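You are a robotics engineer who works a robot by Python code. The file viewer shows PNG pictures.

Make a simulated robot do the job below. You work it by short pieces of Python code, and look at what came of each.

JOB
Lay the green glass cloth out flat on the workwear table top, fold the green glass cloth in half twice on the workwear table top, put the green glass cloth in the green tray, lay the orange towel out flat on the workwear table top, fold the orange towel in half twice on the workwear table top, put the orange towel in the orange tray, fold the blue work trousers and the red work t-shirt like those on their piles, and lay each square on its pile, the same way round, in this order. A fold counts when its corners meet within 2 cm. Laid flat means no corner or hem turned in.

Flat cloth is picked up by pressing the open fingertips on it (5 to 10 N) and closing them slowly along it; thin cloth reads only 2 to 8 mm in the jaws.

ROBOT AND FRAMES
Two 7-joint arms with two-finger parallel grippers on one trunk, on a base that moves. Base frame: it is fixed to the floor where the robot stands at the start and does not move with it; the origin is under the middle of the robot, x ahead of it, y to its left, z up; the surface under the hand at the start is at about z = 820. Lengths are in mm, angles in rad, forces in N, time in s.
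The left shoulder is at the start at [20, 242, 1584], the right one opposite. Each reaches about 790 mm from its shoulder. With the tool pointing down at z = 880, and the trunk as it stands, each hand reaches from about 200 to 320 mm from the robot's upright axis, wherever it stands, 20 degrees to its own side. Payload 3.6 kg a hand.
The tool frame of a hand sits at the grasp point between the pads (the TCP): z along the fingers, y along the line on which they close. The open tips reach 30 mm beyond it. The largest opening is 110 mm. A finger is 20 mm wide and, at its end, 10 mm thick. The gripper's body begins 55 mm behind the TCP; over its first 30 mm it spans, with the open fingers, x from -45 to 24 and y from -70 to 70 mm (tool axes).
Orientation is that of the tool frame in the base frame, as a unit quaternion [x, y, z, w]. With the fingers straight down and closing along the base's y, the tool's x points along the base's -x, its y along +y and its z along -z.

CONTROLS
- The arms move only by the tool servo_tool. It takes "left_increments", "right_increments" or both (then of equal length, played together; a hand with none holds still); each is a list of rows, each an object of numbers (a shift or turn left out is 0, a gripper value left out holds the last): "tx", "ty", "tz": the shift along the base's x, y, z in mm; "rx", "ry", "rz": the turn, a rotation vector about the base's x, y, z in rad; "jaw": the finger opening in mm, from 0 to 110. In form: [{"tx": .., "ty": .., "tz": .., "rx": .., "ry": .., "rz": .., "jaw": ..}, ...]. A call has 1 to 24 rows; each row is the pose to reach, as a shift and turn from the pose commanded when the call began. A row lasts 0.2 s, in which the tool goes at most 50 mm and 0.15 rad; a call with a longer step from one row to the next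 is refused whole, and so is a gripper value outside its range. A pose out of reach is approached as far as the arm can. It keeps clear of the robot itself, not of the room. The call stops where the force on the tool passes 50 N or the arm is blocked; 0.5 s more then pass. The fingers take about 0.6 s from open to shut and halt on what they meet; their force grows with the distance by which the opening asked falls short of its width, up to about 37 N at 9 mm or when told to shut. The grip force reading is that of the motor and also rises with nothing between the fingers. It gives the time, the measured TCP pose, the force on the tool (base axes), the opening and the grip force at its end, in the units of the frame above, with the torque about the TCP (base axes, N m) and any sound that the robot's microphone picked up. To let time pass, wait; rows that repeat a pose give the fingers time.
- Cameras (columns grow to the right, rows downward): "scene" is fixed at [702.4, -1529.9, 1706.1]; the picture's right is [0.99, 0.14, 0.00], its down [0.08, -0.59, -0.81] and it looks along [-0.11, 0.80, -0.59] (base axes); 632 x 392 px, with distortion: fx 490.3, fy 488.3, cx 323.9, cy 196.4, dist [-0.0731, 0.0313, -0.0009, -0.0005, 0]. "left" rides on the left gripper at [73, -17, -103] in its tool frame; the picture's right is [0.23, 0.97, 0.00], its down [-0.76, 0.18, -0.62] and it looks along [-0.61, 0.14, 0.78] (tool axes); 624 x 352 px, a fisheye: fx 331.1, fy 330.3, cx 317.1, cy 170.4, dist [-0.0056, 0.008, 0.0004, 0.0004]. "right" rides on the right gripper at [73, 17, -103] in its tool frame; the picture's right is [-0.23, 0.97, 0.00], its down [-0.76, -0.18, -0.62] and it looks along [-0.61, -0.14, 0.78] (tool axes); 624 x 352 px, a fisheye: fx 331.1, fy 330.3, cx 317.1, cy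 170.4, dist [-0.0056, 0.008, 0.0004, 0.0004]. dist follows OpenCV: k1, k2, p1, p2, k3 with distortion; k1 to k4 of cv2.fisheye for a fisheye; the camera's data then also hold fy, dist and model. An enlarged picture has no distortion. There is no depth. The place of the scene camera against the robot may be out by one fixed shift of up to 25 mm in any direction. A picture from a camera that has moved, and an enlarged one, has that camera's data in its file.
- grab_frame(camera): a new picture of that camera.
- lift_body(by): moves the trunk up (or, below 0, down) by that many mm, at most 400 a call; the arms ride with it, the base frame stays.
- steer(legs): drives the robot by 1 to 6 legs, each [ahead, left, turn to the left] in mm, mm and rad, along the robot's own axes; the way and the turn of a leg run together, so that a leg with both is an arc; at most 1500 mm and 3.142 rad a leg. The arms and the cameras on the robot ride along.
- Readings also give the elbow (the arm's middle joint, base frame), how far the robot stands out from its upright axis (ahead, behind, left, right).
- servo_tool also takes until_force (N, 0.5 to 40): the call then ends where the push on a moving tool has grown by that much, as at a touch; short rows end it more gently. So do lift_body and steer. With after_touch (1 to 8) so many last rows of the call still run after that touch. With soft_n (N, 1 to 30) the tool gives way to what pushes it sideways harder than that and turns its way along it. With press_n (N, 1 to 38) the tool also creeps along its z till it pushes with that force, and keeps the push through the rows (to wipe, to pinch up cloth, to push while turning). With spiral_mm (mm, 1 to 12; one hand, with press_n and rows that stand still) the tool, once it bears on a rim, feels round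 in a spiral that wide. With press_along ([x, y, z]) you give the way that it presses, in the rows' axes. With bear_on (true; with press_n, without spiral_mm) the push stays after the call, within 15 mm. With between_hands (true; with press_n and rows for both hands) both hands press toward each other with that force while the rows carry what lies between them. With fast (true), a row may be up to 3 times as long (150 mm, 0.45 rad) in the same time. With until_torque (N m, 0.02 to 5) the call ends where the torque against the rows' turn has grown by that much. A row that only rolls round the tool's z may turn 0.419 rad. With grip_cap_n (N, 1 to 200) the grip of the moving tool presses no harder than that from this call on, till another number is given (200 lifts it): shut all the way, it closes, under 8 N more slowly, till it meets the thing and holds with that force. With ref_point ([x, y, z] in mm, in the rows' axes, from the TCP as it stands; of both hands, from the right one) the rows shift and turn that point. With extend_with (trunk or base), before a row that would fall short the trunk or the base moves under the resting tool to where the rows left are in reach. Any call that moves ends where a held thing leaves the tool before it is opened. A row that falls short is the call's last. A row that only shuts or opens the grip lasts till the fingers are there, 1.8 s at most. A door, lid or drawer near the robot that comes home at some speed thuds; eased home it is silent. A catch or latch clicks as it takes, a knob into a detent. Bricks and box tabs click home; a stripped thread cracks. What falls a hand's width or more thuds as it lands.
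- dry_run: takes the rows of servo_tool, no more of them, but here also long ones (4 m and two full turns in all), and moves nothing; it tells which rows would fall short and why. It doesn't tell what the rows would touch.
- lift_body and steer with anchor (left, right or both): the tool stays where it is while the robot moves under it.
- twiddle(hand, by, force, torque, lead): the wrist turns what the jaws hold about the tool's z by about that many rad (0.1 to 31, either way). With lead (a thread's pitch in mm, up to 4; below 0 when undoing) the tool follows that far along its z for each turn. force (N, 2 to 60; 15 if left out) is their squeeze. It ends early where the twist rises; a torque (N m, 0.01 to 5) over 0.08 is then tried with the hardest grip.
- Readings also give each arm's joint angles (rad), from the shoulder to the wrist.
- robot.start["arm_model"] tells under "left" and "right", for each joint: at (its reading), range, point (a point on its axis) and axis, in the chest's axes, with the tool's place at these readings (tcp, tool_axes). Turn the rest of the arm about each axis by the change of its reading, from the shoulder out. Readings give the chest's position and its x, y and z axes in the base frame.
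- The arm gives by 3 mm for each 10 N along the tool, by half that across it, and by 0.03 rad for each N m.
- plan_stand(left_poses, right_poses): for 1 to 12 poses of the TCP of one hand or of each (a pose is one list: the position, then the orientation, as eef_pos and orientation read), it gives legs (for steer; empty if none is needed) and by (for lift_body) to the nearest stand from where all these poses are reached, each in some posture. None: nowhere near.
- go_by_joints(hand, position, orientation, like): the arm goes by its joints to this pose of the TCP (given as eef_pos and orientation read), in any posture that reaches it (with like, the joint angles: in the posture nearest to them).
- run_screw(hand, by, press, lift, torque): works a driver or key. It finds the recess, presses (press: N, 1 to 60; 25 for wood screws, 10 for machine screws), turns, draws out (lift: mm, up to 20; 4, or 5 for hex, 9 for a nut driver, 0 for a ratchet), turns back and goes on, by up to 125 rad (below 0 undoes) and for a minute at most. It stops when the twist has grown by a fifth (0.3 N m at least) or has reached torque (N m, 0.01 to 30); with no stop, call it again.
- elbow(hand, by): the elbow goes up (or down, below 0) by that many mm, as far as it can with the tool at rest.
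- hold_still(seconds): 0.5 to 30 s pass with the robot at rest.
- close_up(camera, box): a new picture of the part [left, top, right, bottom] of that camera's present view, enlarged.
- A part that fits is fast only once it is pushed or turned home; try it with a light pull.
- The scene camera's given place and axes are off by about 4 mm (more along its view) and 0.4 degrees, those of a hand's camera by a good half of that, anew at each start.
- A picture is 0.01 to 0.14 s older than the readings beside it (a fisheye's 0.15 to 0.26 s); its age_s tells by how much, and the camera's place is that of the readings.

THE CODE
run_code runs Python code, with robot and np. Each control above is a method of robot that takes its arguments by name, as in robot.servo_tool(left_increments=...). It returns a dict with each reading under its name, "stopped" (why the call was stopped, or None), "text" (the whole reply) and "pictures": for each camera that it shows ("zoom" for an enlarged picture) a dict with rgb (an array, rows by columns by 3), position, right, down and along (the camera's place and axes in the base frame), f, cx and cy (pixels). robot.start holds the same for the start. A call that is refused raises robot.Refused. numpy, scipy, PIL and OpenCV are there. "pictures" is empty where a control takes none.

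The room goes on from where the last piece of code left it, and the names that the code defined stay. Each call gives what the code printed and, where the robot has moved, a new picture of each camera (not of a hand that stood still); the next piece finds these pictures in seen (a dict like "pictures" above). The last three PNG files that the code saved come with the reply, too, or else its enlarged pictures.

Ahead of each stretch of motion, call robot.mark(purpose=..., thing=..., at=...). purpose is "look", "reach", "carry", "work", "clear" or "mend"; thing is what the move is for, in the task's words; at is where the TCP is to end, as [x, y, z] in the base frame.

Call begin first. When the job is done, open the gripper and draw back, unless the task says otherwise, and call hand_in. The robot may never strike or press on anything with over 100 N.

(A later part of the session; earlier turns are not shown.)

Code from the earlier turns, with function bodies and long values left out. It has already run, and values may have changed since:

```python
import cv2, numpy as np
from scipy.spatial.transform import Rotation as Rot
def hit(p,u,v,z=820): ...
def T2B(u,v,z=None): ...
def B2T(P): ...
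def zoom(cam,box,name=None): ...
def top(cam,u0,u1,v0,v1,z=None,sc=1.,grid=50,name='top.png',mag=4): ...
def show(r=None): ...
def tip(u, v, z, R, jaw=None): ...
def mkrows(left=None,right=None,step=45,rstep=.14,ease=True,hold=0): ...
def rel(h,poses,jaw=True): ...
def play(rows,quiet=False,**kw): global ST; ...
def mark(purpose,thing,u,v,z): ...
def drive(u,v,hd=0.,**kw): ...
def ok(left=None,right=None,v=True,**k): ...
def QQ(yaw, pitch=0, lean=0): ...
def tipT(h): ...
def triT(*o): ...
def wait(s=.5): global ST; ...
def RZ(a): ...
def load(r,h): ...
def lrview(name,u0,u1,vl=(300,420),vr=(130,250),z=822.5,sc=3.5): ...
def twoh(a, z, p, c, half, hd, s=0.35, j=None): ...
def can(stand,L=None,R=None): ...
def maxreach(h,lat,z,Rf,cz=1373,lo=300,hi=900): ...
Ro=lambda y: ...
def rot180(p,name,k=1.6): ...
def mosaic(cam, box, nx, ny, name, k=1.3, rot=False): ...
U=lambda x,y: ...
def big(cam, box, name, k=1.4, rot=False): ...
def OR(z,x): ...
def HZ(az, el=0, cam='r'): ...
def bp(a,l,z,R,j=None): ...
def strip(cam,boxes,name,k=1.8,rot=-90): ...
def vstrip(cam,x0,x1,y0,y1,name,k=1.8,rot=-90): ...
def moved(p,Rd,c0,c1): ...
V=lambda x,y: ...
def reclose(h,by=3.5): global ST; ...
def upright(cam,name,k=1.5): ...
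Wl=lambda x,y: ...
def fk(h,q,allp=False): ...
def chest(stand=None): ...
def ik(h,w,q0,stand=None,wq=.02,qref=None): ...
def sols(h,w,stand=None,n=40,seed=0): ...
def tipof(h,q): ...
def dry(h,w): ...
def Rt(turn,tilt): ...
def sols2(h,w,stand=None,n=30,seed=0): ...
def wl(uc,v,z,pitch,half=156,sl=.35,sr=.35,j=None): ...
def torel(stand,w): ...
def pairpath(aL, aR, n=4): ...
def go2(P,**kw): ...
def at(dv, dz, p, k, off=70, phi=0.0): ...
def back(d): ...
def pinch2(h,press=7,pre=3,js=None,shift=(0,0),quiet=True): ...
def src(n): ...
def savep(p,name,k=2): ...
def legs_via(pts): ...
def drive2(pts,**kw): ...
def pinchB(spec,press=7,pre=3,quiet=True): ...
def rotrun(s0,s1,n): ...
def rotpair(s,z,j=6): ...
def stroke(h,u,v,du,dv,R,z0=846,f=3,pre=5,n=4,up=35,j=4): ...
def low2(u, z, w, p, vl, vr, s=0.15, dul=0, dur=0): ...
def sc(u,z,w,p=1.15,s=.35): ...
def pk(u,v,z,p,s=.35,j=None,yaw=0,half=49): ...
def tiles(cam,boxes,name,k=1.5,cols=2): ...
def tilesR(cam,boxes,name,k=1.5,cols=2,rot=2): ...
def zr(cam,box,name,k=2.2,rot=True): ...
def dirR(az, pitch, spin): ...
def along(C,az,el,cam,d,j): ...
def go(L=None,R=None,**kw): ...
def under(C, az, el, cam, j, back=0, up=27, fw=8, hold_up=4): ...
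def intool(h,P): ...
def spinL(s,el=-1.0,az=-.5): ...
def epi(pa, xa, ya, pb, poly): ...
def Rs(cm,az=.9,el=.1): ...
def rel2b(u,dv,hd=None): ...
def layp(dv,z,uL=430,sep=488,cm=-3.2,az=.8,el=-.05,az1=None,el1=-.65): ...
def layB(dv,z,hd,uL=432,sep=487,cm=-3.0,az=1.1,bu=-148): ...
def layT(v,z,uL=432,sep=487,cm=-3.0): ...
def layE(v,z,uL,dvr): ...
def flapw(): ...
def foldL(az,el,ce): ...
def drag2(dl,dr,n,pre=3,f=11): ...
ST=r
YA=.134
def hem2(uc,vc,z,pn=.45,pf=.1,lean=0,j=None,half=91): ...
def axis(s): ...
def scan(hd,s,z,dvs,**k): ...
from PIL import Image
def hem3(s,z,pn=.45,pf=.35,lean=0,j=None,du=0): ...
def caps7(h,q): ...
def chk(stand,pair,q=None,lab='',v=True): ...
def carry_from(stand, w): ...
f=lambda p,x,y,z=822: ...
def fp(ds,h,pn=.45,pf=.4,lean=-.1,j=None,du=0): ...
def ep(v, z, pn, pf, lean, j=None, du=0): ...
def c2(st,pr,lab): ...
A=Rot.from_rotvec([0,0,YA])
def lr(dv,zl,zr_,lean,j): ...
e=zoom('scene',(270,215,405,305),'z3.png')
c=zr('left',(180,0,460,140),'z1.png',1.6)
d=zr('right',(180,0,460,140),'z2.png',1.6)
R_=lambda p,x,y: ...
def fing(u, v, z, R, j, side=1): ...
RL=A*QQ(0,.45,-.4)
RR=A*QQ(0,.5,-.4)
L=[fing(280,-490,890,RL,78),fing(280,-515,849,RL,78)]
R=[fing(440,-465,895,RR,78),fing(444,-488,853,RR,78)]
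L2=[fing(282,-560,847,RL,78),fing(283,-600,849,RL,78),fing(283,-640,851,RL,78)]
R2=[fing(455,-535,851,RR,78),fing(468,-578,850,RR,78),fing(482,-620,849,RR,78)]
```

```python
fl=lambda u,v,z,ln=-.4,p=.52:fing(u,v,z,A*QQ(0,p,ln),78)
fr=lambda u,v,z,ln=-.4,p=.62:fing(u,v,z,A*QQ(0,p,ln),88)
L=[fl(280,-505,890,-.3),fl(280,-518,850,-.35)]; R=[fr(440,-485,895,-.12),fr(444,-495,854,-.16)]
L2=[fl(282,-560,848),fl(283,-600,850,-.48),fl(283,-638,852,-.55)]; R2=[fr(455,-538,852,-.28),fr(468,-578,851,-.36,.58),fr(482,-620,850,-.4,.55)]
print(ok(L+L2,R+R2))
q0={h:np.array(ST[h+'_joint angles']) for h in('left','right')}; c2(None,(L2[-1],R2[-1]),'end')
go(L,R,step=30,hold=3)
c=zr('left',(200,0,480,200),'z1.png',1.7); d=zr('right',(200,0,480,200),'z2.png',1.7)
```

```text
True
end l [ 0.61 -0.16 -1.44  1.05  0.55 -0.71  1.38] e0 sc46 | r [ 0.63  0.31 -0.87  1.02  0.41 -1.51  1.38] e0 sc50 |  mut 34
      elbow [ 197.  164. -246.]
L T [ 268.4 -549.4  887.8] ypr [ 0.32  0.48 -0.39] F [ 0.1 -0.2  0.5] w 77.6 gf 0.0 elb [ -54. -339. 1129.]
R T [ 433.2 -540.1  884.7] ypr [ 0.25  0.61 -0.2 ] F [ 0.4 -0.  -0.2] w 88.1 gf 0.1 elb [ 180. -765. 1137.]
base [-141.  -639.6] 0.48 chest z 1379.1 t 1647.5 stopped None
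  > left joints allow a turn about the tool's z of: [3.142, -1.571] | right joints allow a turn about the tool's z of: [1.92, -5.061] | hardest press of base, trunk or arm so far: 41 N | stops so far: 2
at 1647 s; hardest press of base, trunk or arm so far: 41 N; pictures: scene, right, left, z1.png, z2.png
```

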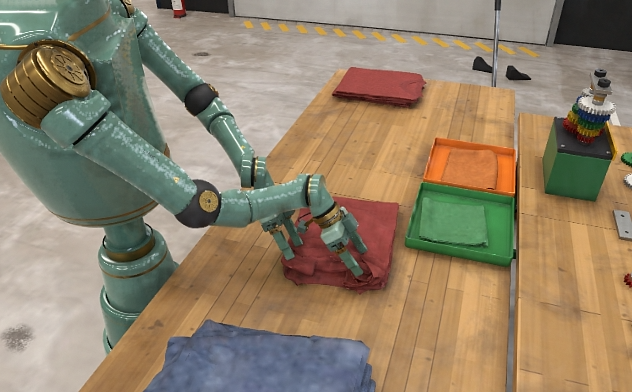

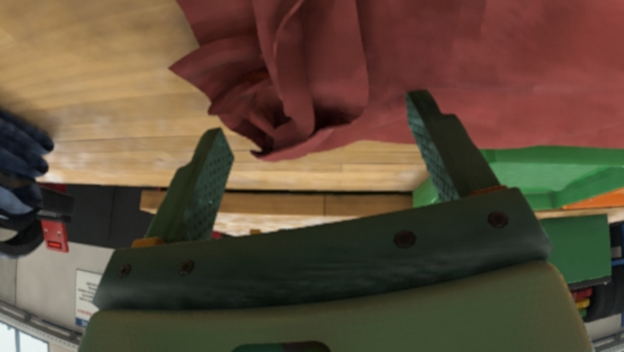

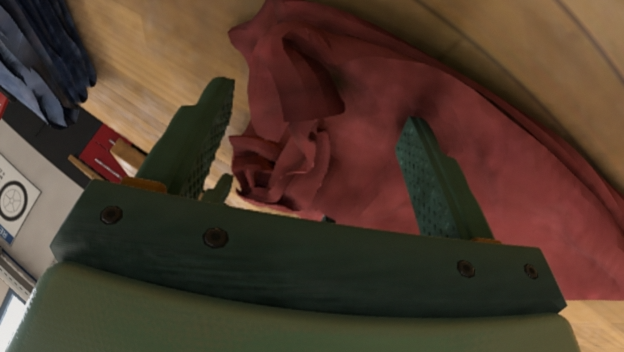

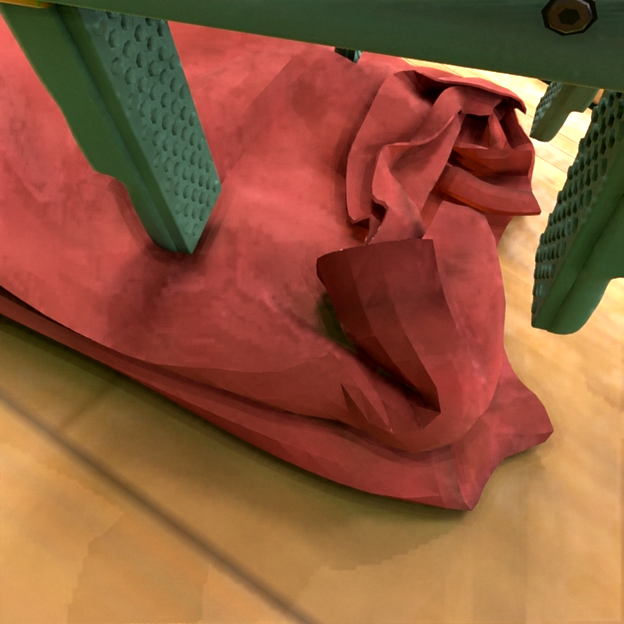

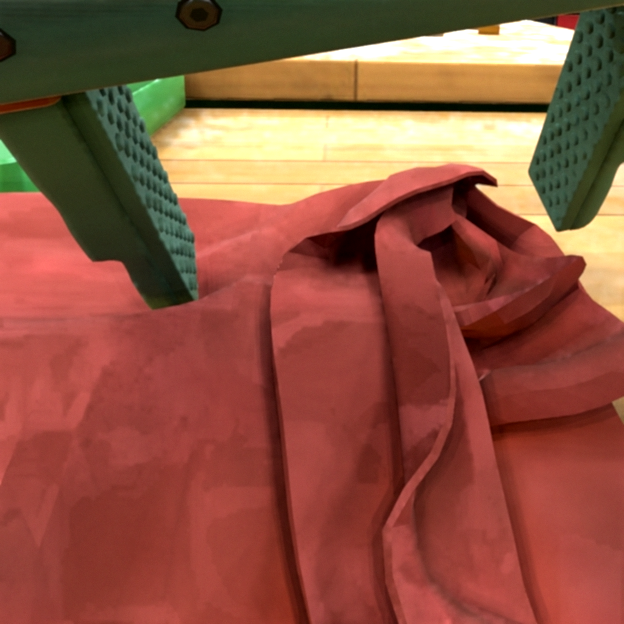

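```python
go(L2,R2,step=14,hold=3)
c=zr('left',(230,0,520,200),'z1.png',1.7); d=zr('right',(250,0,540,200),'z2.png',1.7)
e=zoom('scene',(270,215,405,305),'z3.png')
```

```text
L T [ 272.5 -660.8  895.2] ypr [ 0.42  0.44 -0.62] F [-1.   0.2 -0.4] w 77.6 gf 0.1 elb [ -47. -410. 1125.]
R T [ 469.7 -654.5  892.1] ypr [ 0.37  0.5  -0.46] F [-0.2  0.1  0.1] w 88.1 gf 0.1 elb [ 192. -820. 1133.]
base [-141.  -639.6] 0.48 chest z 1379.2 t 1650.1 stopped None
  > left joints allow a turn about the tool's z of: [2.967, -0.175] | right joints allow a turn about the tool's z of: [2.269, -4.887] | hardest press of base, trunk or arm so far: 41 N | stops so far: 2
at 1650 s; hardest press of base, trunk or arm so far: 41 N; pictures: scene, right, left, z1.png, z2.png, z3.png
```

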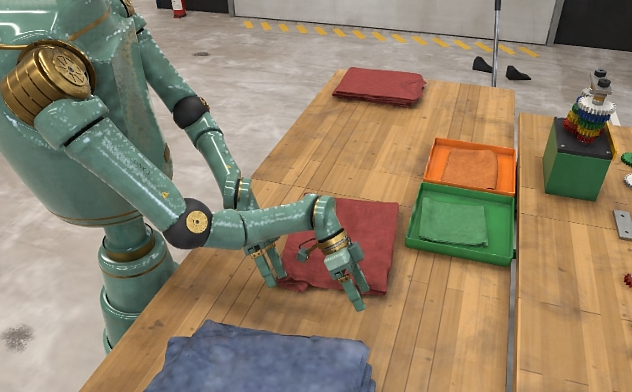

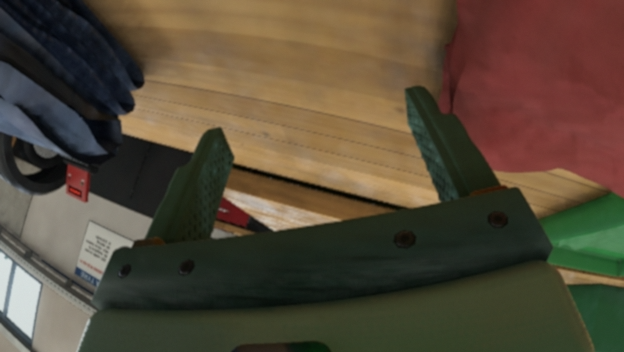

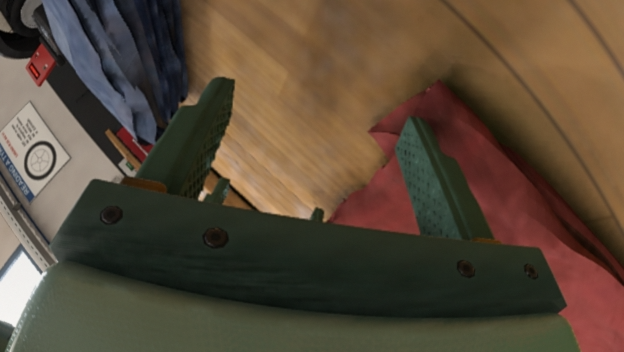

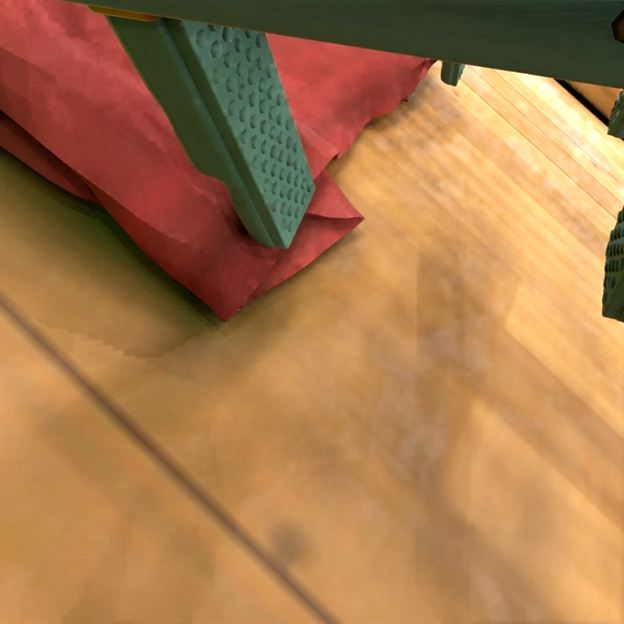

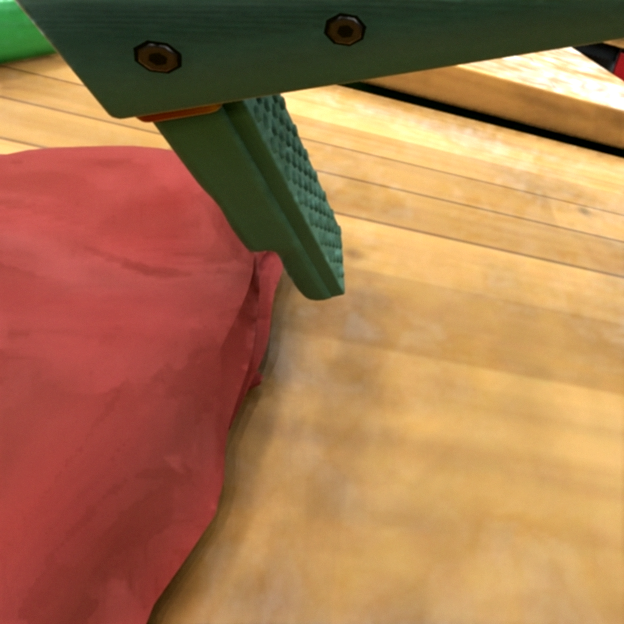

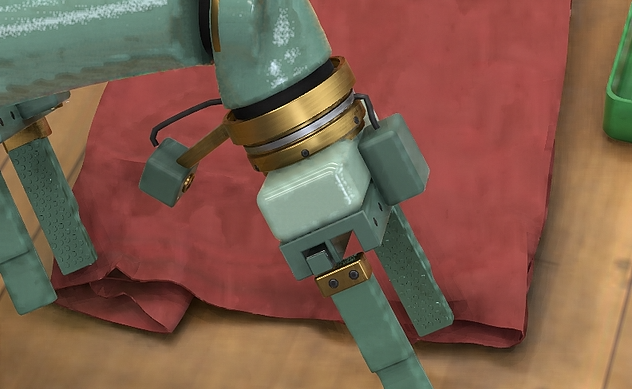

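```python
mark('clear','red work t-shirt',270,-530,1000)
go([fl(283,-640,885,-.45),tip(270,-560,965,A*QQ(0,.25,-.05),56)],[fr(482,-622,885,-.35,.5),tip(440,-535,975,A*QQ(0,.3,-.05),56)],step=35,hold=3)
e=zoom('scene',(265,215,405,310),'z3.png')
tl=top('scene',150,600,-720,-200,z=832,sc=2,name='z2.png')
c=zr('left',(130,0,420,140),'z1.png',1.6); d=zr('right',(180,0,460,140),'z4.png',1.6)
Image.fromarray(np.hstack([np.array(Image.open('z1.png')),np.array(Image.open('z4.png'))])).save('z1.png')
Image.open('z2.png').save('z2.png'); Image.open('z3.png').save('z3.png')
```

```text
L T [ 263.2 -562.2  995.8] ypr [ 0.14  0.25 -0.05] F [-0.4  0.5 -0.3] w 55.5 gf 0.1 elb [  -8. -375. 1158.]
R T [ 429.9 -537.4 1003.7] ypr [ 0.15  0.3  -0.05] F [ 0.5 -0.2  0. ] w 55.9 gf 0.0 elb [ 200. -762. 1155.]
base [-141.  -639.6] 0.48 chest z 1378.7 t 1652.4 stopped None
  > left joints allow a turn about the tool's z of: [3.491, -1.222] | right joints allow a turn about the tool's z of: [1.571, -4.712] | hardest press of base, trunk or arm so far: 41 N | stops so far: 2
at 1652 s; hardest press of base, trunk or arm so far: 41 N; pictures: scene, right, left, z1.png, z2.png, z3.png
```

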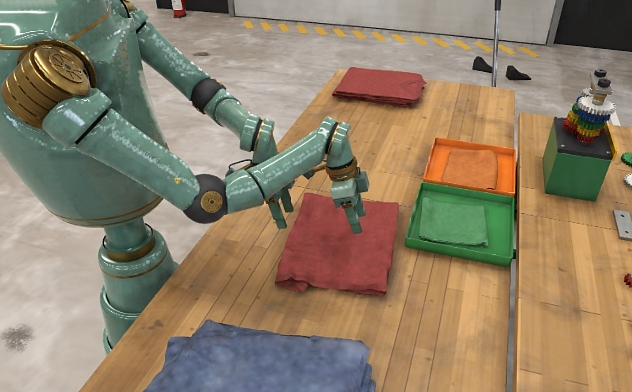

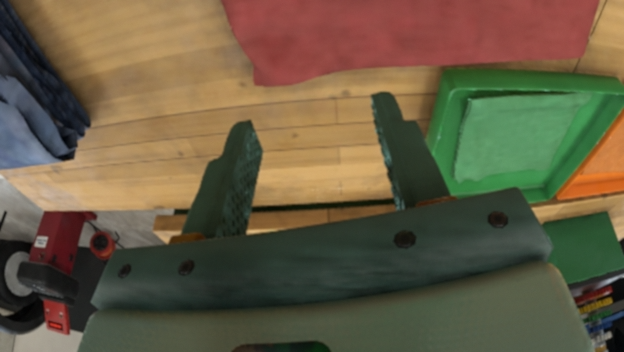

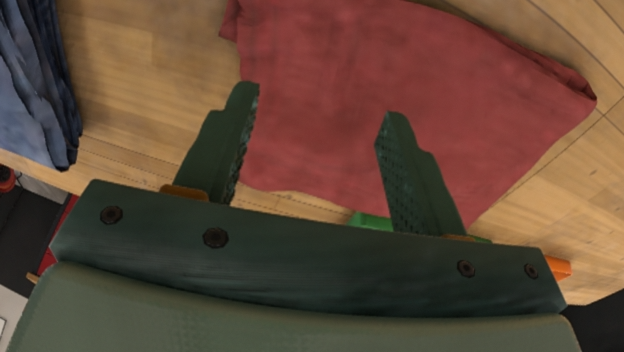

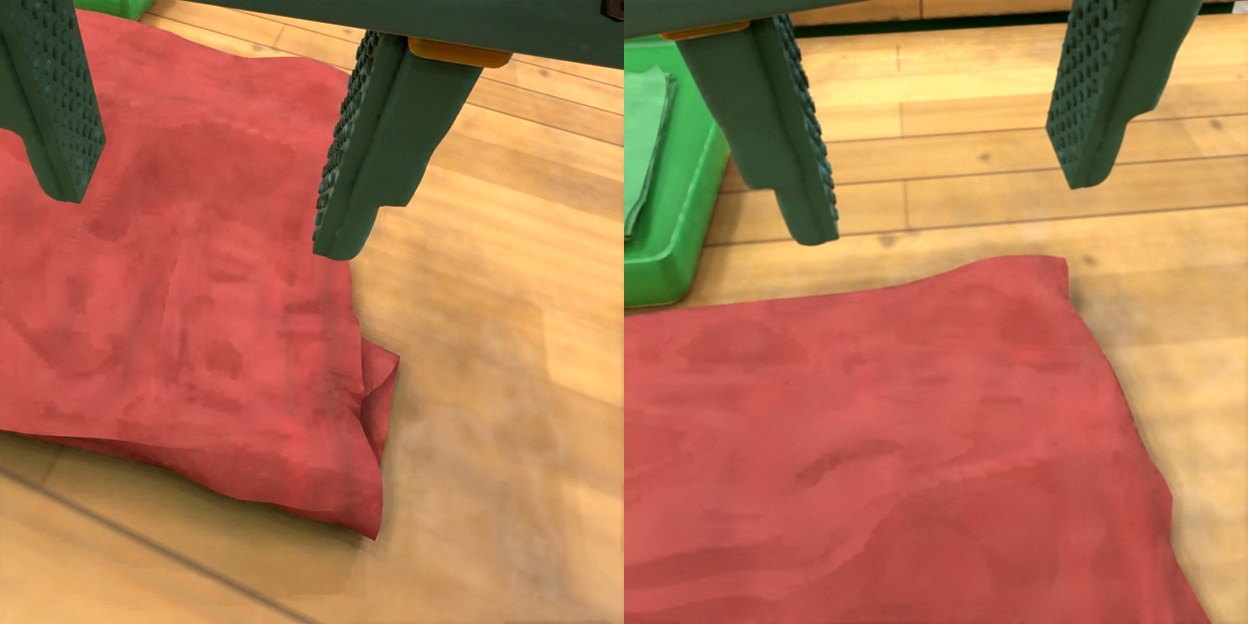

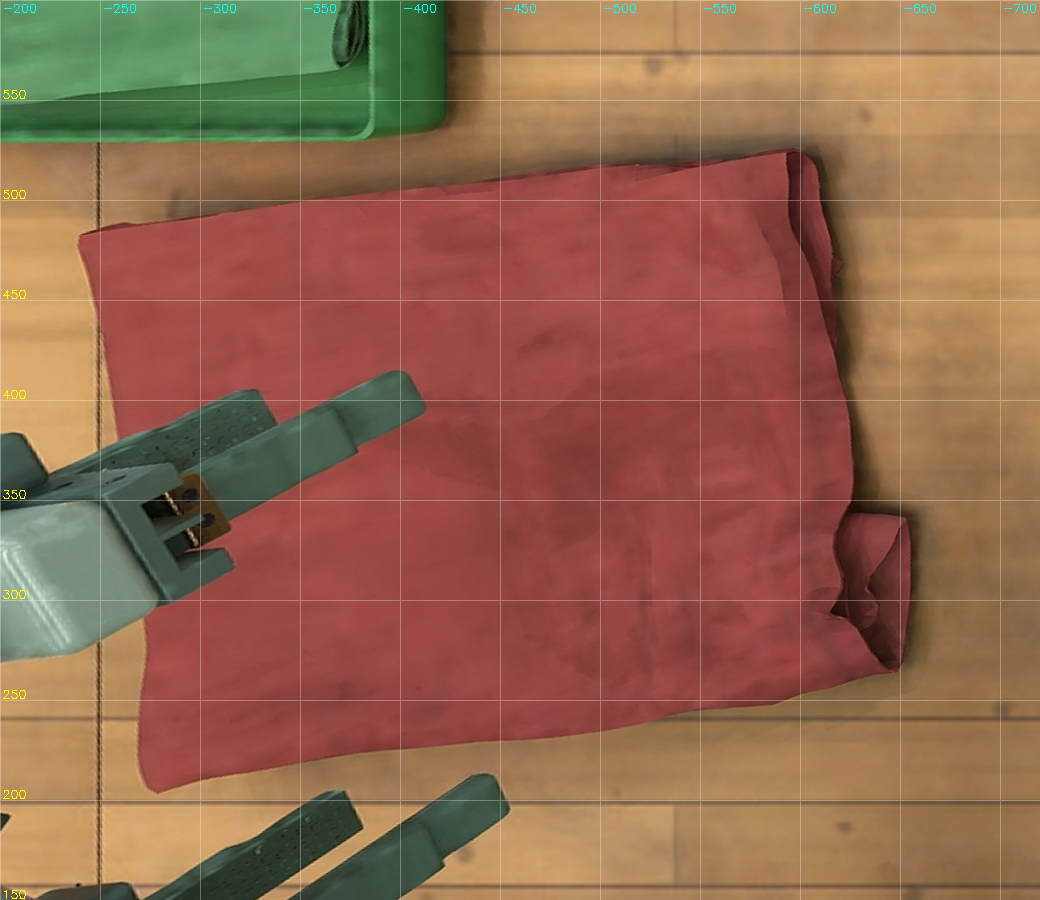

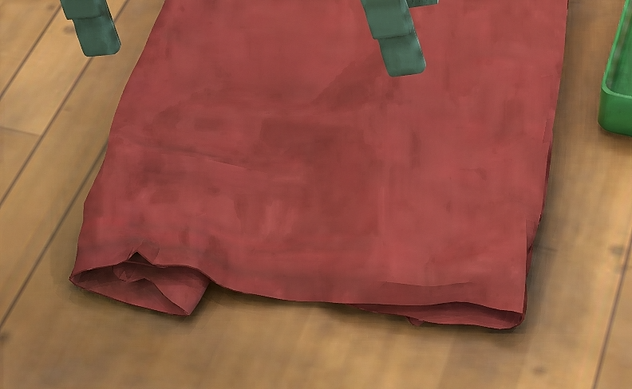

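```python
def hang(u,v,z,yaw,pl=.2,pr_=.1,tilt=0,j=None,half=95):
    # yaw: turn of the hand line from the table's u (left near, right far); tilt: tips toward the side the former outer finger is on
    A=Rot.from_rotvec([0,0,yaw]); n=np.array([np.cos(yaw),np.sin(yaw)])
    return tip(u-half*n[0],v-half*n[1],z,A*QQ(0,pl,tilt),j),tip(u+half*n[0],v+half*n[1],z,A*QQ(0,pr_,tilt),j)
def c3(st,pr,lab,q=None):
    q=chk(st,pr,q or q0,lab=lab); print('      elbows',caps7('left',q['left'])['up'][1].round(),caps7('right',q['right'])['up'][1].round()); return q
P=(-140,-365,.5,1378)
q=c3(P,hang(345,-285,828,YA,.25,.35,-.13),'pinch')
q=c3(P,hang(335,-250,1000,YA-.1,.3,.3,-.1),'up1',q)
q=c3(P,hang(325,-170,1140,-.3,.25,.2,.1),'up2',q)
q=c3(P,hang(320,-80,1205,-1.05,.2,0,.5),'up3',q)
Y2=-np.pi/2+.04
for S in[(-150,470,0,1378),(-150,470,.15,1378)]:
  print(S); qq=q
  for u,z,t in[(455,1195,.7),(400,1160,.55),(300,1060,.35),(220,975,.2),(125,885,.1)]:
    qq=c3(S,hang(u,556-(455-u)*.04,z,Y2,.2,-.05,t),f'lay{u}',qq)
S=(-300,500,0,1378); print(S)
for u,z,t in[(300,1060,.6),(220,975,.55),(125,885,.55)]:
    qq=c3(S,hang(u,556-(455-u)*.04,z,Y2,.2,-.05,t),f'lay{u}',qq)
```

```text
pinch l [ 0.7  -0.18 -1.48  0.9   0.93 -1.17  1.2 ] e0 sc50 | r [ 0.75  0.03 -0.81  0.56  0.54 -1.23  1.25] e0 sc50 |  mut 22
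      elbows [ 216.  157. -229.] [ 248. -229. -214.]
up1 l [ 0.99  0.11 -1.47  1.62  1.29 -1.65  1.52] e0 sc49 | r [ 0.76  0.08 -0.57  1.18  0.86 -2.11  1.62] e0 sc43 |  mut 33
      elbows [ 283.  248. -169.] [ 252. -250. -210.]
up2 l [ 1.34  0.34 -1.39  1.82  1.78 -1.92  1.23] e0 sc34 | r [ 0.91 -0.2  -0.18  1.25  0.98 -2.64  2.12] e0 sc39 |  mut 40
      elbows [316. 320. -64.] [ 278. -174. -163.]
up3 l [ 1.32  0.62 -1.18  1.79  1.59 -1.72  0.01] e0 sc33 | r [ 0.77 -0.36 -0.2   1.64  0.77 -2.6   2.8 ] e0 sc50 |  mut 64
      elbows [283. 402. -57.] [ 243. -126. -187.]
(-150, 470, 0, 1378)
lay455 l [ 1.23  0.7  -1.14  1.69  1.3  -1.43 -0.26] e0 sc45 | r [ 0.92 -0.14 -0.56  1.39  0.71 -1.97  2.77] e0 sc50 |  mut 72
      elbows [264. 423. -75.] [ 278. -183. -167.]
lay400 l [ 1.2   0.77 -1.19  1.82  1.43 -1.53 -0.14] e0 sc42 | r [ 0.84 -0.09 -0.62  1.53  0.95 -2.23  2.99] e0 sc50 |  mut 72
      elbows [250. 439. -78.] [ 265. -195. -189.]
lay300 l [ 1.02  0.86 -1.28  2.01  1.39 -1.5   0.  ] e0 sc41 | r [ 0.45 -0.19 -0.53  1.74  0.87 -2.42  2.99] e0 sc43 |  mut 72
      elbows [ 216.  460. -111.] [ 175. -170. -262.]
lay220 l [ 0.84  0.88 -1.37  2.06  1.28 -1.42  0.05] e0 sc43 | r [ 0.22 -0.13 -0.59  1.8   0.83 -2.35  2.99] e0 sc21 |  mut 72
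      elbows [ 187.  465. -142.] [ 110. -186. -294.]
lay125 l [ 0.6   0.88 -1.47  2.05  1.02 -1.27  0.09] e0 sc47 | r [ 0.02  0.03 -0.75  1.8   0.72 -2.09  2.99] e0 sc10 |  mut 72
      elbows [ 147.  464. -181.] [  48. -231. -312.]
(-150, 470, 0.15, 1378)
lay455 l [ 1.27  0.47 -1.18  1.5   1.3  -1.38 -0.38] e0 sc48 | r [ 0.83 -0.01 -0.46  1.59  0.76 -2.13  2.85] e0 sc50 |  mut 72
      elbows [300. 360. -74.] [ 268. -225. -190.]
lay400 l [ 1.25  0.55 -1.23  1.65  1.43 -1.5  -0.25] e0 sc44 | r [ 0.71 -0.08 -0.41  1.71  0.9  -2.41  2.99] e0 sc50 |  mut 72
      elbows [289. 380. -80.] [ 241. -206. -218.]
lay300 l [ 1.08  0.66 -1.33  1.86  1.43 -1.51 -0.1 ] e0 sc42 | r [ 0.35 -0.18 -0.37  1.89  0.84 -2.53  2.99] e0 sc31 |  mut 72
      elbows [ 256.  410. -117.] [ 150. -175. -277.]
lay220 l [ 0.92  0.7  -1.41  1.93  1.34 -1.45 -0.06] e0 sc43 | r [ 0.11 -0.12 -0.45  1.93  0.79 -2.41  2.99] e0 sc15 |  mut 72
      elbows [ 226.  422. -152.] [  81. -192. -303.]
lay125 l [ 0.69  0.74 -1.51  1.95  1.11 -1.32 -0.03] e0 sc46 | r [-0.1   0.03 -0.61  1.9   0.66 -2.1   2.99] e0 sc10 |  mut 72
      elbows [ 181.  430. -192.] [  14. -236. -313.]
(-300, 500, 0, 1378)
lay300 l [ 1.09  0.58 -1.29  1.51  1.12 -1.21 -0.27] e0 sc49 | r [ 0.76 -0.   -0.64  1.3   0.66 -1.66  2.65] e0 sc50 |  mut 72
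      elbows [ 269.  388. -121.] [ 252. -223. -210.]
lay220 l [ 0.89  0.65 -1.34  1.68  0.91 -1.17 -0.11] e0 sc49 | r [ 0.55  0.13 -0.8   1.5   0.63 -1.62  2.8 ] e0 sc50 |  mut 72
      elbows [ 230.  407. -163.] [ 201. -261. -255.]
lay125 l [ 0.61  0.68 -1.39  1.76  0.53 -1.1   0.08] e0 sc50 | r [ 0.34  0.25 -0.98  1.61  0.42 -1.45  2.95] e0 sc50 |  mut 72
      elbows [ 174.  415. -211.] [ 137. -296. -285.]
at 1652 s; hardest press of base, trunk or arm so far: 41 N; pictures: none, as the robot has not moved
```

```python
def hang(u,v,z,yaw,pl=.2,pr_=.1,tilt=0,j=None,half=82):
    A=Rot.from_rotvec([0,0,yaw]); n=np.array([np.cos(yaw),np.sin(yaw)])
    return tip(u-half*n[0],v-half*n[1],z,A*QQ(0,pl,tilt),j),tip(u+half*n[0],v+half*n[1],z,A*QQ(np.pi,pr_,tilt),j)
qs={'left':q0['left'],'right':np.r_[q0['right'][:6],-1.8]}
P=(-140,-375,.48,1378)
q=c3(P,hang(345,-285,828,YA,.28,.33,-.13),'pinch',qs)
q=c3(P,hang(340,-255,1000,YA-.1,.3,.3,-.05),'up1',q)
q=c3(P,hang(360,-190,1140,-.3,.25,.2,.2),'up2',q)
q=c3(P,hang(390,-70,1205,-1.05,.15,0,.7),'up3',q)
for S in[(-215,500,0,1378),(-235,530,0,1378)]:
  print(S); qq=q
  for u,z,t in[(455,1195,.8),(400,1160,.65),(300,1060,.45),(220,975,.35),(125,885,.3)]:
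    qq=c3(S,hang(u,556-(455-u)*.04,z,Y2,.15,-.05,t),f'lay{u}',qq)
```

```text
pinch l [ 0.72 -0.16 -1.47  0.9   0.91 -1.13  1.2 ] e0 sc50 | r [ 0.77 -0.03 -0.81  0.51  0.53 -1.23 -1.89] e0 sc50 |  mut 22
      elbows [ 221.  165. -227.] [ 251. -213. -210.]
up1 l [ 1.02  0.09 -1.47  1.55  1.3  -1.67  1.51] e0 sc49 | r [ 0.75  0.08 -0.61  1.22  0.89 -2.07 -1.5 ] e0 sc50 |  mut 26
      elbows [ 288.  240. -161.] [ 250. -251. -212.]
up2 l [ 1.36  0.2  -1.41  1.63  1.7  -1.96  1.21] e0 sc32 | r [ 0.96  0.01 -0.42  1.25  1.18 -2.39 -1.02] e0 sc50 |  mut 58
      elbows [325. 276. -61.] [ 291. -232. -157.]
up3 l [ 1.42  0.52 -1.37  1.6   1.31 -1.47 -0.03] e0 sc42 | r [ 0.93 -0.05 -0.55  1.45  0.79 -2.04 -0.36] e0 sc37 |  mut 85
      elbows [302. 371. -38.] [ 284. -211. -166.]
(-215, 500, 0, 1378)
lay455 l [ 1.38  0.5  -1.37  1.4   1.16 -1.24 -0.24] e0 sc49 | r [ 1.07 -0.03 -0.72  1.15  0.7  -1.59 -0.46] e0 sc46 |  mut 90
      elbows [303. 367. -48.] [ 304. -213. -129.]
lay400 l [ 1.36  0.57 -1.4   1.56  1.29 -1.36 -0.13] e0 sc46 | r [ 1.    0.04 -0.78  1.33  0.9  -1.83 -0.29] e0 sc38 |  mut 90
      elbows [293. 385. -54.] [ 294. -233. -151.]
lay300 l [ 1.22  0.65 -1.5   1.78  1.29 -1.4   0.06] e0 sc43 | r [ 0.79  0.15 -0.9   1.58  1.06 -1.99 -0.05] e0 sc28 |  mut 90
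      elbows [269. 408. -90.] [ 255. -266. -206.]
lay220 l [ 1.04  0.69 -1.58  1.89  1.14 -1.36  0.18] e0 sc44 | r [ 0.62  0.24 -1.03  1.7   1.02 -1.92  0.05] e0 sc27 |  mut 90
      elbows [ 244.  417. -131.] [ 212. -292. -242.]
lay125 l [ 0.8   0.69 -1.67  1.93  0.83 -1.3   0.32] e0 sc47 | r [ 0.43  0.32 -1.19  1.76  0.8  -1.74  0.11] e0 sc32 |  mut 90
      elbows [ 204.  417. -183.] [ 157. -315. -272.]
(-235, 530, 0, 1378)
lay455 l [ 1.4   0.38 -1.38  1.24  1.15 -1.21 -0.28] e0 sc49 | r [ 1.1   0.01 -0.7   1.09  0.71 -1.51 -0.56] e0 sc48 |  mut 90
      elbows [317. 330. -45.] [ 308. -226. -122.]
lay400 l [ 1.38  0.45 -1.41  1.42  1.29 -1.35 -0.15] e0 sc46 | r [ 1.02  0.08 -0.75  1.28  0.91 -1.77 -0.38] e0 sc42 |  mut 90
      elbows [309. 351. -52.] [ 297. -247. -145.]
lay300 l [ 1.24  0.54 -1.5   1.66  1.3  -1.4   0.05] e0 sc43 | r [ 0.81  0.2  -0.86  1.55  1.07 -1.93 -0.15] e0 sc32 |  mut 90
      elbows [287. 377. -91.] [ 257. -283. -200.]
lay220 l [ 1.07  0.57 -1.58  1.78  1.17 -1.37  0.18] e0 sc44 | r [ 0.63  0.3  -0.98  1.68  1.03 -1.87 -0.05] e0 sc31 |  mut 90
      elbows [ 263.  387. -133.] [ 212. -309. -237.]
lay125 l [ 0.84  0.58 -1.67  1.84  0.89 -1.31  0.33] e0 sc46 | r [ 0.42  0.38 -1.12  1.76  0.82 -1.7   0.01] e0 sc35 |  mut 90
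      elbows [ 224.  389. -187.] [ 154. -333. -268.]
at 1652 s; hardest press of base, trunk or arm so far: 41 N; pictures: none, as the robot has not moved
```

```python
mark('reach','red work t-shirt',345,-285,860)
drive(-140,-372,.48)
l_,r_=hang(347,-283,885,YA,.28,.36,-.13,58)
tl1,tr1=tipT('left'),tipT('right')
Rw=[tip(442,-268,955,A*QQ(1.05,.32,-.08),58),tip(438,-270,925,A*QQ(2.1,.34,-.1),58),r_]
Lw=[tip(262,-294,945,A*QQ(0,.26,-.08),58),tip(264,-294,918,A*QQ(0,.27,-.1),58),l_]
go(Lw,Rw,hold=3)
print(np.round(ST['left_joint angles'],2),np.round(ST['right_joint angles'],2))
c=zr('left',(180,0,460,170),'z1.png',1.6); d=zr('right',(180,0,460,170),'z2.png',1.6,rot=False)
e=zoom('scene',(280,170,420,260),'z3.png')
```

```text
L T [ 261.4 -292.1  996.4] ypr [ 0.14  0.25 -0.05] F [-0.  -0.4 -0.5] w 55.5 gf 0.1 elb [  -6. -100. 1159.]
R T [ 429.8 -265.4 1004.3] ypr [ 0.15  0.3  -0.05] F [ 0.4 -0.3  0.7] w 55.9 gf 0.1 elb [ 198. -494. 1154.]
base [-138.3 -373. ] 0.486 chest z 1377.8 t 1654.6 stopped None
  > hardest press of base, trunk or arm so far: 41 N | stops so far: 2
24 rows: right hand would fall short: row 24 (row 24: the arm would meet the other arm; short by 0.0 mm and 1.134 rad; another posture of the arm reaches the last pose; with extend_with the robot looks for a place from which the rows are in reach)
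Traceback (most recent call last):
  File "code619", line 7, in <module>
    go(Lw,Rw,hold=3)
    ~~^^^^^^^^^^^^^^
  File "code476", line 2, in go
    if not ok(L,R): raise Exception('not in reach')
                    ^^^^^^^^^^^^^^^^^^^^^^^^^^^^^^^
Exception: not in reach
at 1655 s; hardest press of base, trunk or arm so far: 41 N; pictures: scene, right, left
```

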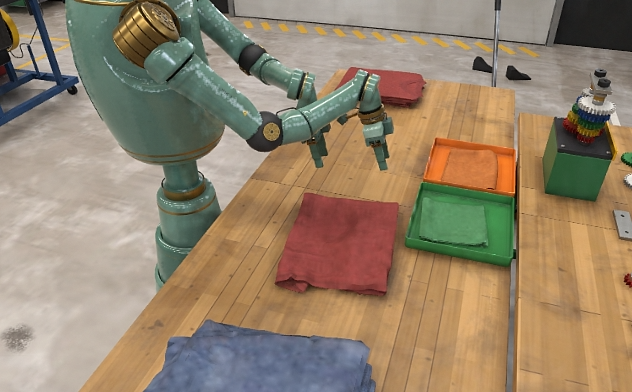

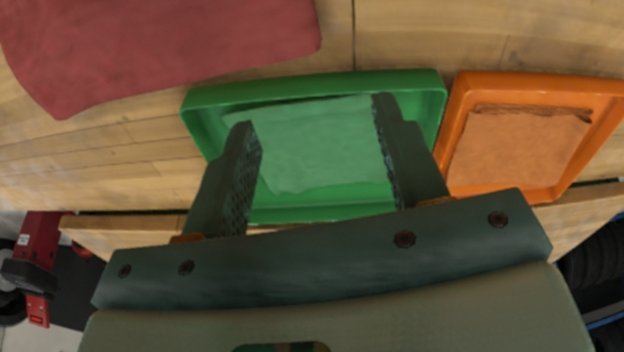

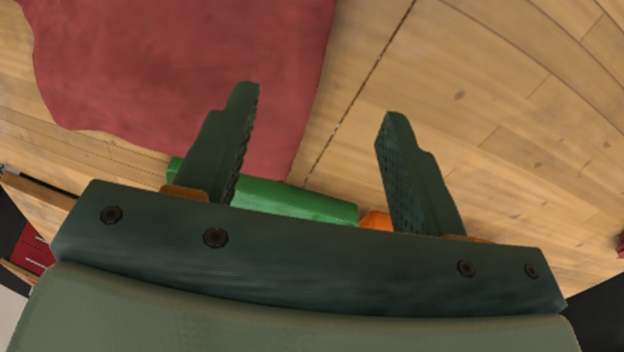

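```python
rows=mkrows(Lw,Rw); N=len(rows['left']); k=N//2
print(N,robot.dry_run(**{h+'_increments':rel(h,x[:N-2],False) for h,x in rows.items()})['text'])
play({h:x[:k] for h,x in rows.items()},True); play({h:x[k:]+[x[-1]]*3 for h,x in rows.items()})
print(np.round(ST['left_joint angles'],2),np.round(ST['right_joint angles'],2))
c=zr('left',(180,0,460,170),'z1.png',1.6); d=zr('right',(180,0,460,170),'z2.png',1.6,rot=False)
e=zoom('scene',(280,170,420,260),'z3.png')
```

```text
24 every row is in reach
L T [ 257.7 -291.9  912.4] ypr [ 0.18  0.28 -0.13] F [-0.4  1.1 -0.3] w 57.7 gf 0.1 elb [ -31. -108. 1140.]
R T [ 418.7 -269.5  911.7] ypr [-2.96 -0.36  0.14] F [ 0.3  0.1 -0.3] w 57.7 gf 0.0 elb [ 238. -503. 1188.]
base [-138.2 -373.4] 0.486 chest z 1378.9 t 1660.4 stopped None
  > left joints allow a turn about the tool's z of: [3.142, -1.047] | right joints allow a turn about the tool's z of: [4.712, -1.571] | hardest press of base, trunk or arm so far: 41 N | stops so far: 2
[ 0.68 -0.1  -1.28  1.18  0.88 -1.44  1.29] [ 0.91  0.25 -1.3   1.    0.99 -1.48 -1.51]
at 1660 s; hardest press of base, trunk or arm so far: 41 N; pictures: scene, right, left, z1.png, z2.png, z3.png
```

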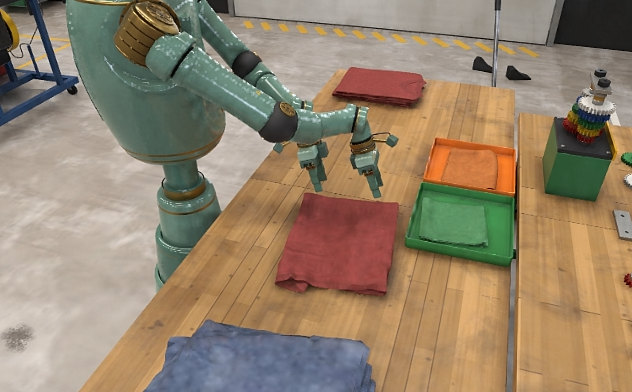

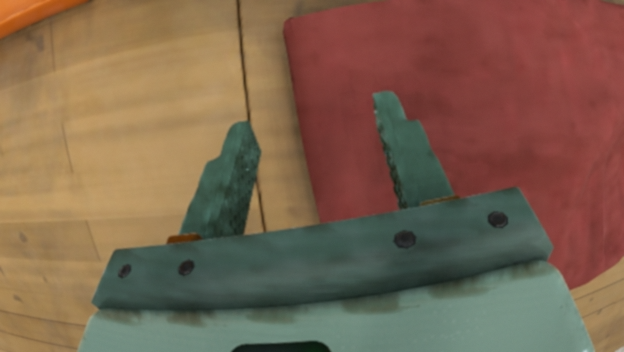

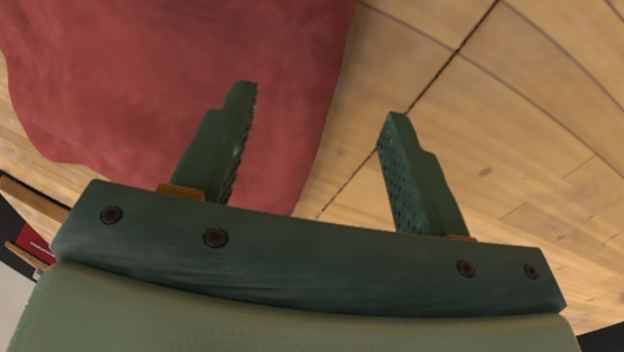

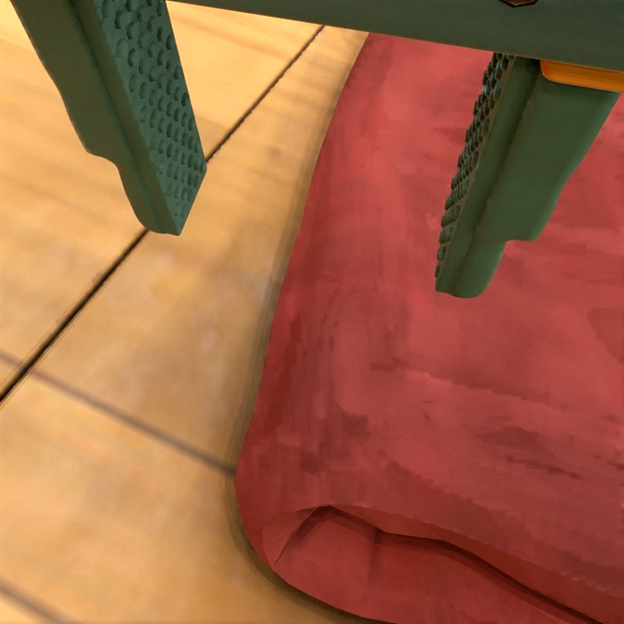

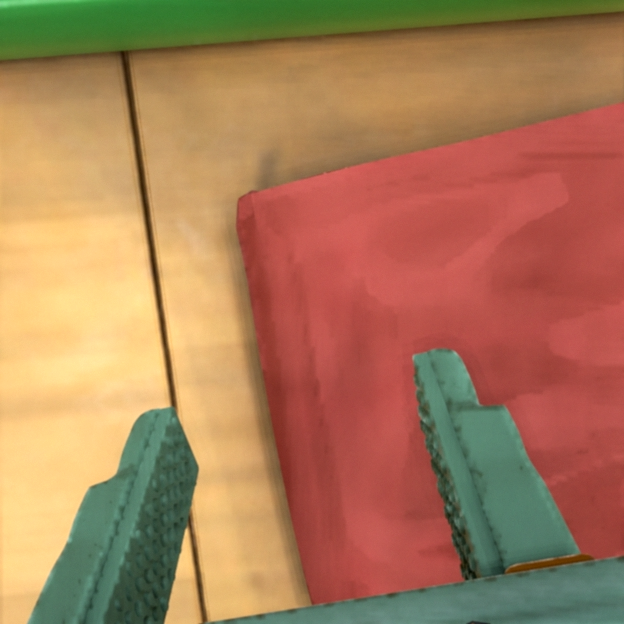

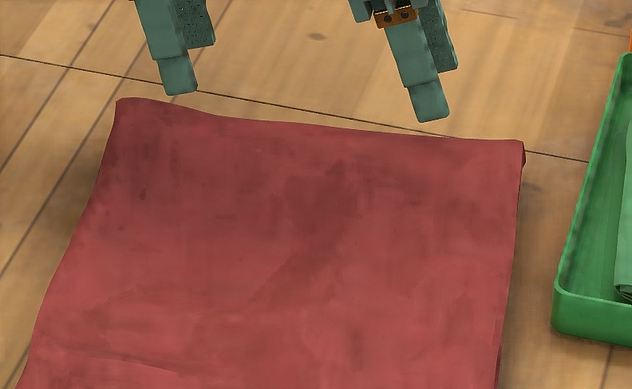

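```python
print([f(c,x,y,831) for x,y in[(367,33),(325,135),(290,255),(258,390),(235,480),(262,560)]])
print([B2T(hit(d,x,y,829)).round() for x,y in[(238,200),(250,300),(275,440),(310,600),(622,102)]])
print(tipT('left'),tipT('right'))
```

```text
[array([ 466., -259.,  831.]), array([ 369., -270.,  831.]), array([ 302., -282.,  831.]), array([ 254., -293.,  831.]), array([ 231., -297.,  831.]), array([ 219., -310.,  831.])]
[array([ 487., -263.,  829.]), array([ 458., -264.,  829.]), array([ 412., -267.,  829.]), array([ 352., -274.,  829.]), array([ 505., -381.,  829.])]
[ 266.51 -294.24  883.81] [ 429.68 -271.82  883.86]
at 1660 s; hardest press of base, trunk or arm so far: 41 N; pictures: none, as the robot has not moved
```

```python
RL=A*QQ(0,.36,-.17); RR=A*QQ(np.pi,.4,-.17)
wl_=tip(271,-304,833,RL,46); wr_=tip(432,-279,833,RR,46)
q0={h:np.array(ST[h+'_joint angles']) for h in('left','right')}; c3(None,(tip(271,-304,826,RL,46),tip(432,-279,826,RR,46)),'pinch')
go([tip(270,-300,858,RL,48),wl_],[tip(431,-276,858,RR,48),wr_],step=25,quiet=True)
mark('work','red work t-shirt',350,-292,858)
r=pinchB({'left':(0,0),'right':(0,0)},press=7,pre=4); print(r['stopped'])
wait(.5); show()
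c=zr('left',(230,0,420,170),'z1.png',1.6); d=zr('right',(230,0,420,170),'z2.png',1.6,rot=False)
e=zoom('scene',(280,170,420,260),'z3.png')
```

```text
pinch l [ 0.65 -0.15 -1.38  0.95  0.72 -1.08  1.21] e0 sc50 | r [ 0.88  0.12 -1.39  0.68  0.86 -1.23 -1.6 ] e0 sc50 |  mut 38
      elbows [ 208.  167. -239.] [ 264. -249. -196.]
left: Fz -5.3 y-load -23 tipz 831.10 roll -0.178 w 8.2 gf 28.2
right: Fz -6.4 y-load 1 tipz 830.87 roll 0.173 w 8.2 gf 27.7
None
L T [ 263.3 -302.   858.6] ypr [ 0.2   0.37 -0.19] F [ 2.9 -0.2  9.3] w 8.2 gf 28.2 elb [ -33. -130. 1134.]
R T [ 422.7 -277.4  858. ] ypr [-2.93 -0.4   0.19] F [ 1.6 -1.3  8.9] w 8.2 gf 27.3 elb [ 212. -470. 1177.]
base [-138.2 -373.4] 0.486 chest z 1379.6 t 1665.7 stopped None
  > hardest press of base, trunk or arm so far: 41 N | stops so far: 2
at 1666 s; hardest press of base, trunk or arm so far: 41 N; pictures: scene, right, left, z1.png, z2.png, z3.png
```

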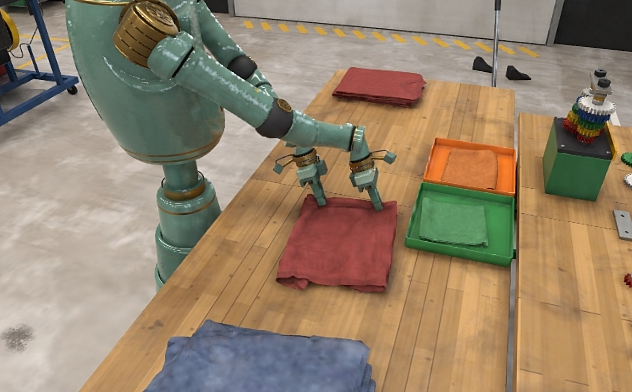

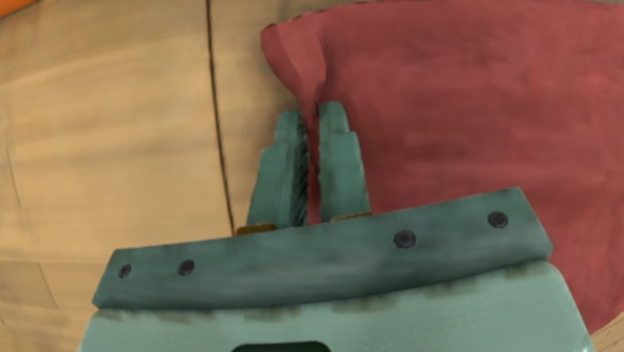

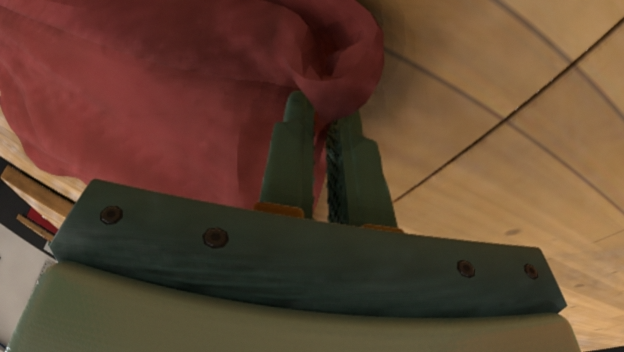

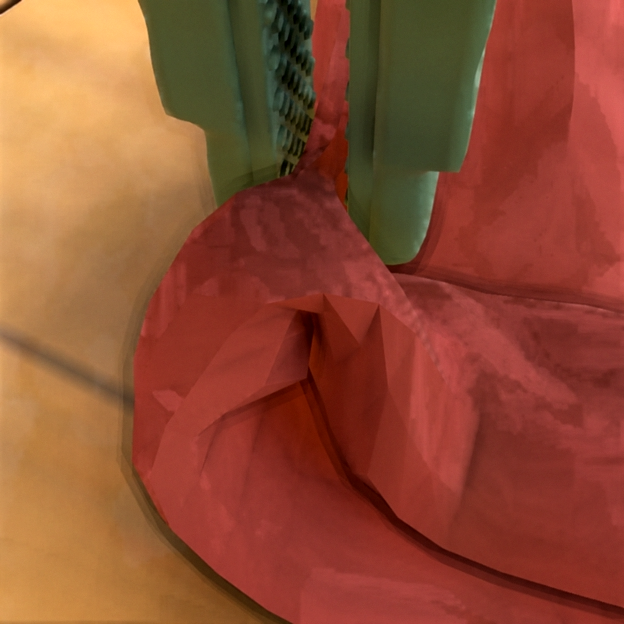

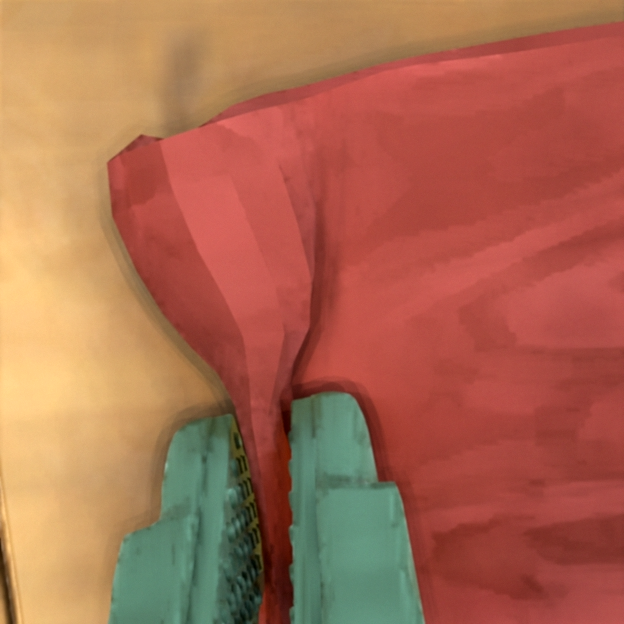

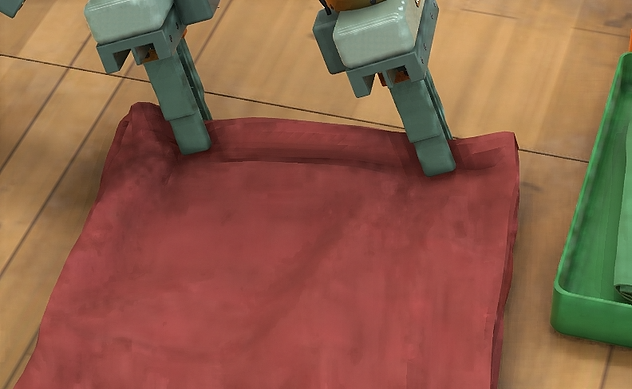

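```python
tl_,tr_=tipT('left'),tipT('right'); hw=np.linalg.norm(tl_-tr_)/2; y0=np.arctan2(tr_[1]-tl_[1],tr_[0]-tl_[0]); print(tl_,tr_,hw,y0)
mark('carry','red work t-shirt',430,555,1230)
Pp=[hang(352,-293,880,y0,.35,.38,-.13,half=hw),hang(348,-285,990,YA,.33,.33,-.05,half=hw),hang(350,-255,1110,0,.28,.25,.1,half=hw),hang(365,-190,1185,-.4,.23,.15,.35,half=hw),hang(385,-120,1210,-.8,.2,.07,.55,half=hw),hang(392,-70,1215,-1.04,.18,.03,.7,half=hw)]
go2(Pp,hold=4)
print(np.round(ST['left_joint angles'],2),np.round(ST['right_joint angles'],2))
e=zoom('scene',(270,0,470,200),'z3.png')
```

```text
[ 274.75 -305.47  831.1 ] [ 435.09 -280.47  830.87] 81.13771573956845 0.15465899581100537
!! right off by 5.3 0.01
L T [ 328.4   -3.6 1235.6] ypr [-1.15  0.13  0.72] F [-0.6 -1.7 -1.2] w 6.6 gf 22.7 elb [ -33.   67. 1257.]
R T [ 415.2 -149.4 1232.7] ypr [ 2.09 -0.01 -0.7 ] F [ 0.5  0.7 -1.3] w 6.7 gf 22.2 elb [ 285. -480. 1283.]
base [-138.2 -373.4] 0.486 chest z 1379.1 t 1670.0 stopped None
  > left joints allow a turn about the tool's z of: [2.967, -3.84] | right joints allow a turn about the tool's z of: [3.665, -3.142] | hardest press of base, trunk or arm so far: 41 N | stops so far: 2
[ 1.12  0.39 -0.89  1.66  1.18 -1.8  -0.13] [ 1.24  0.24 -1.05  1.5   1.17 -1.9  -0.02]
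at 1671 s; hardest press of base, trunk or arm so far: 41 N; pictures: scene, right, left, z3.png
```

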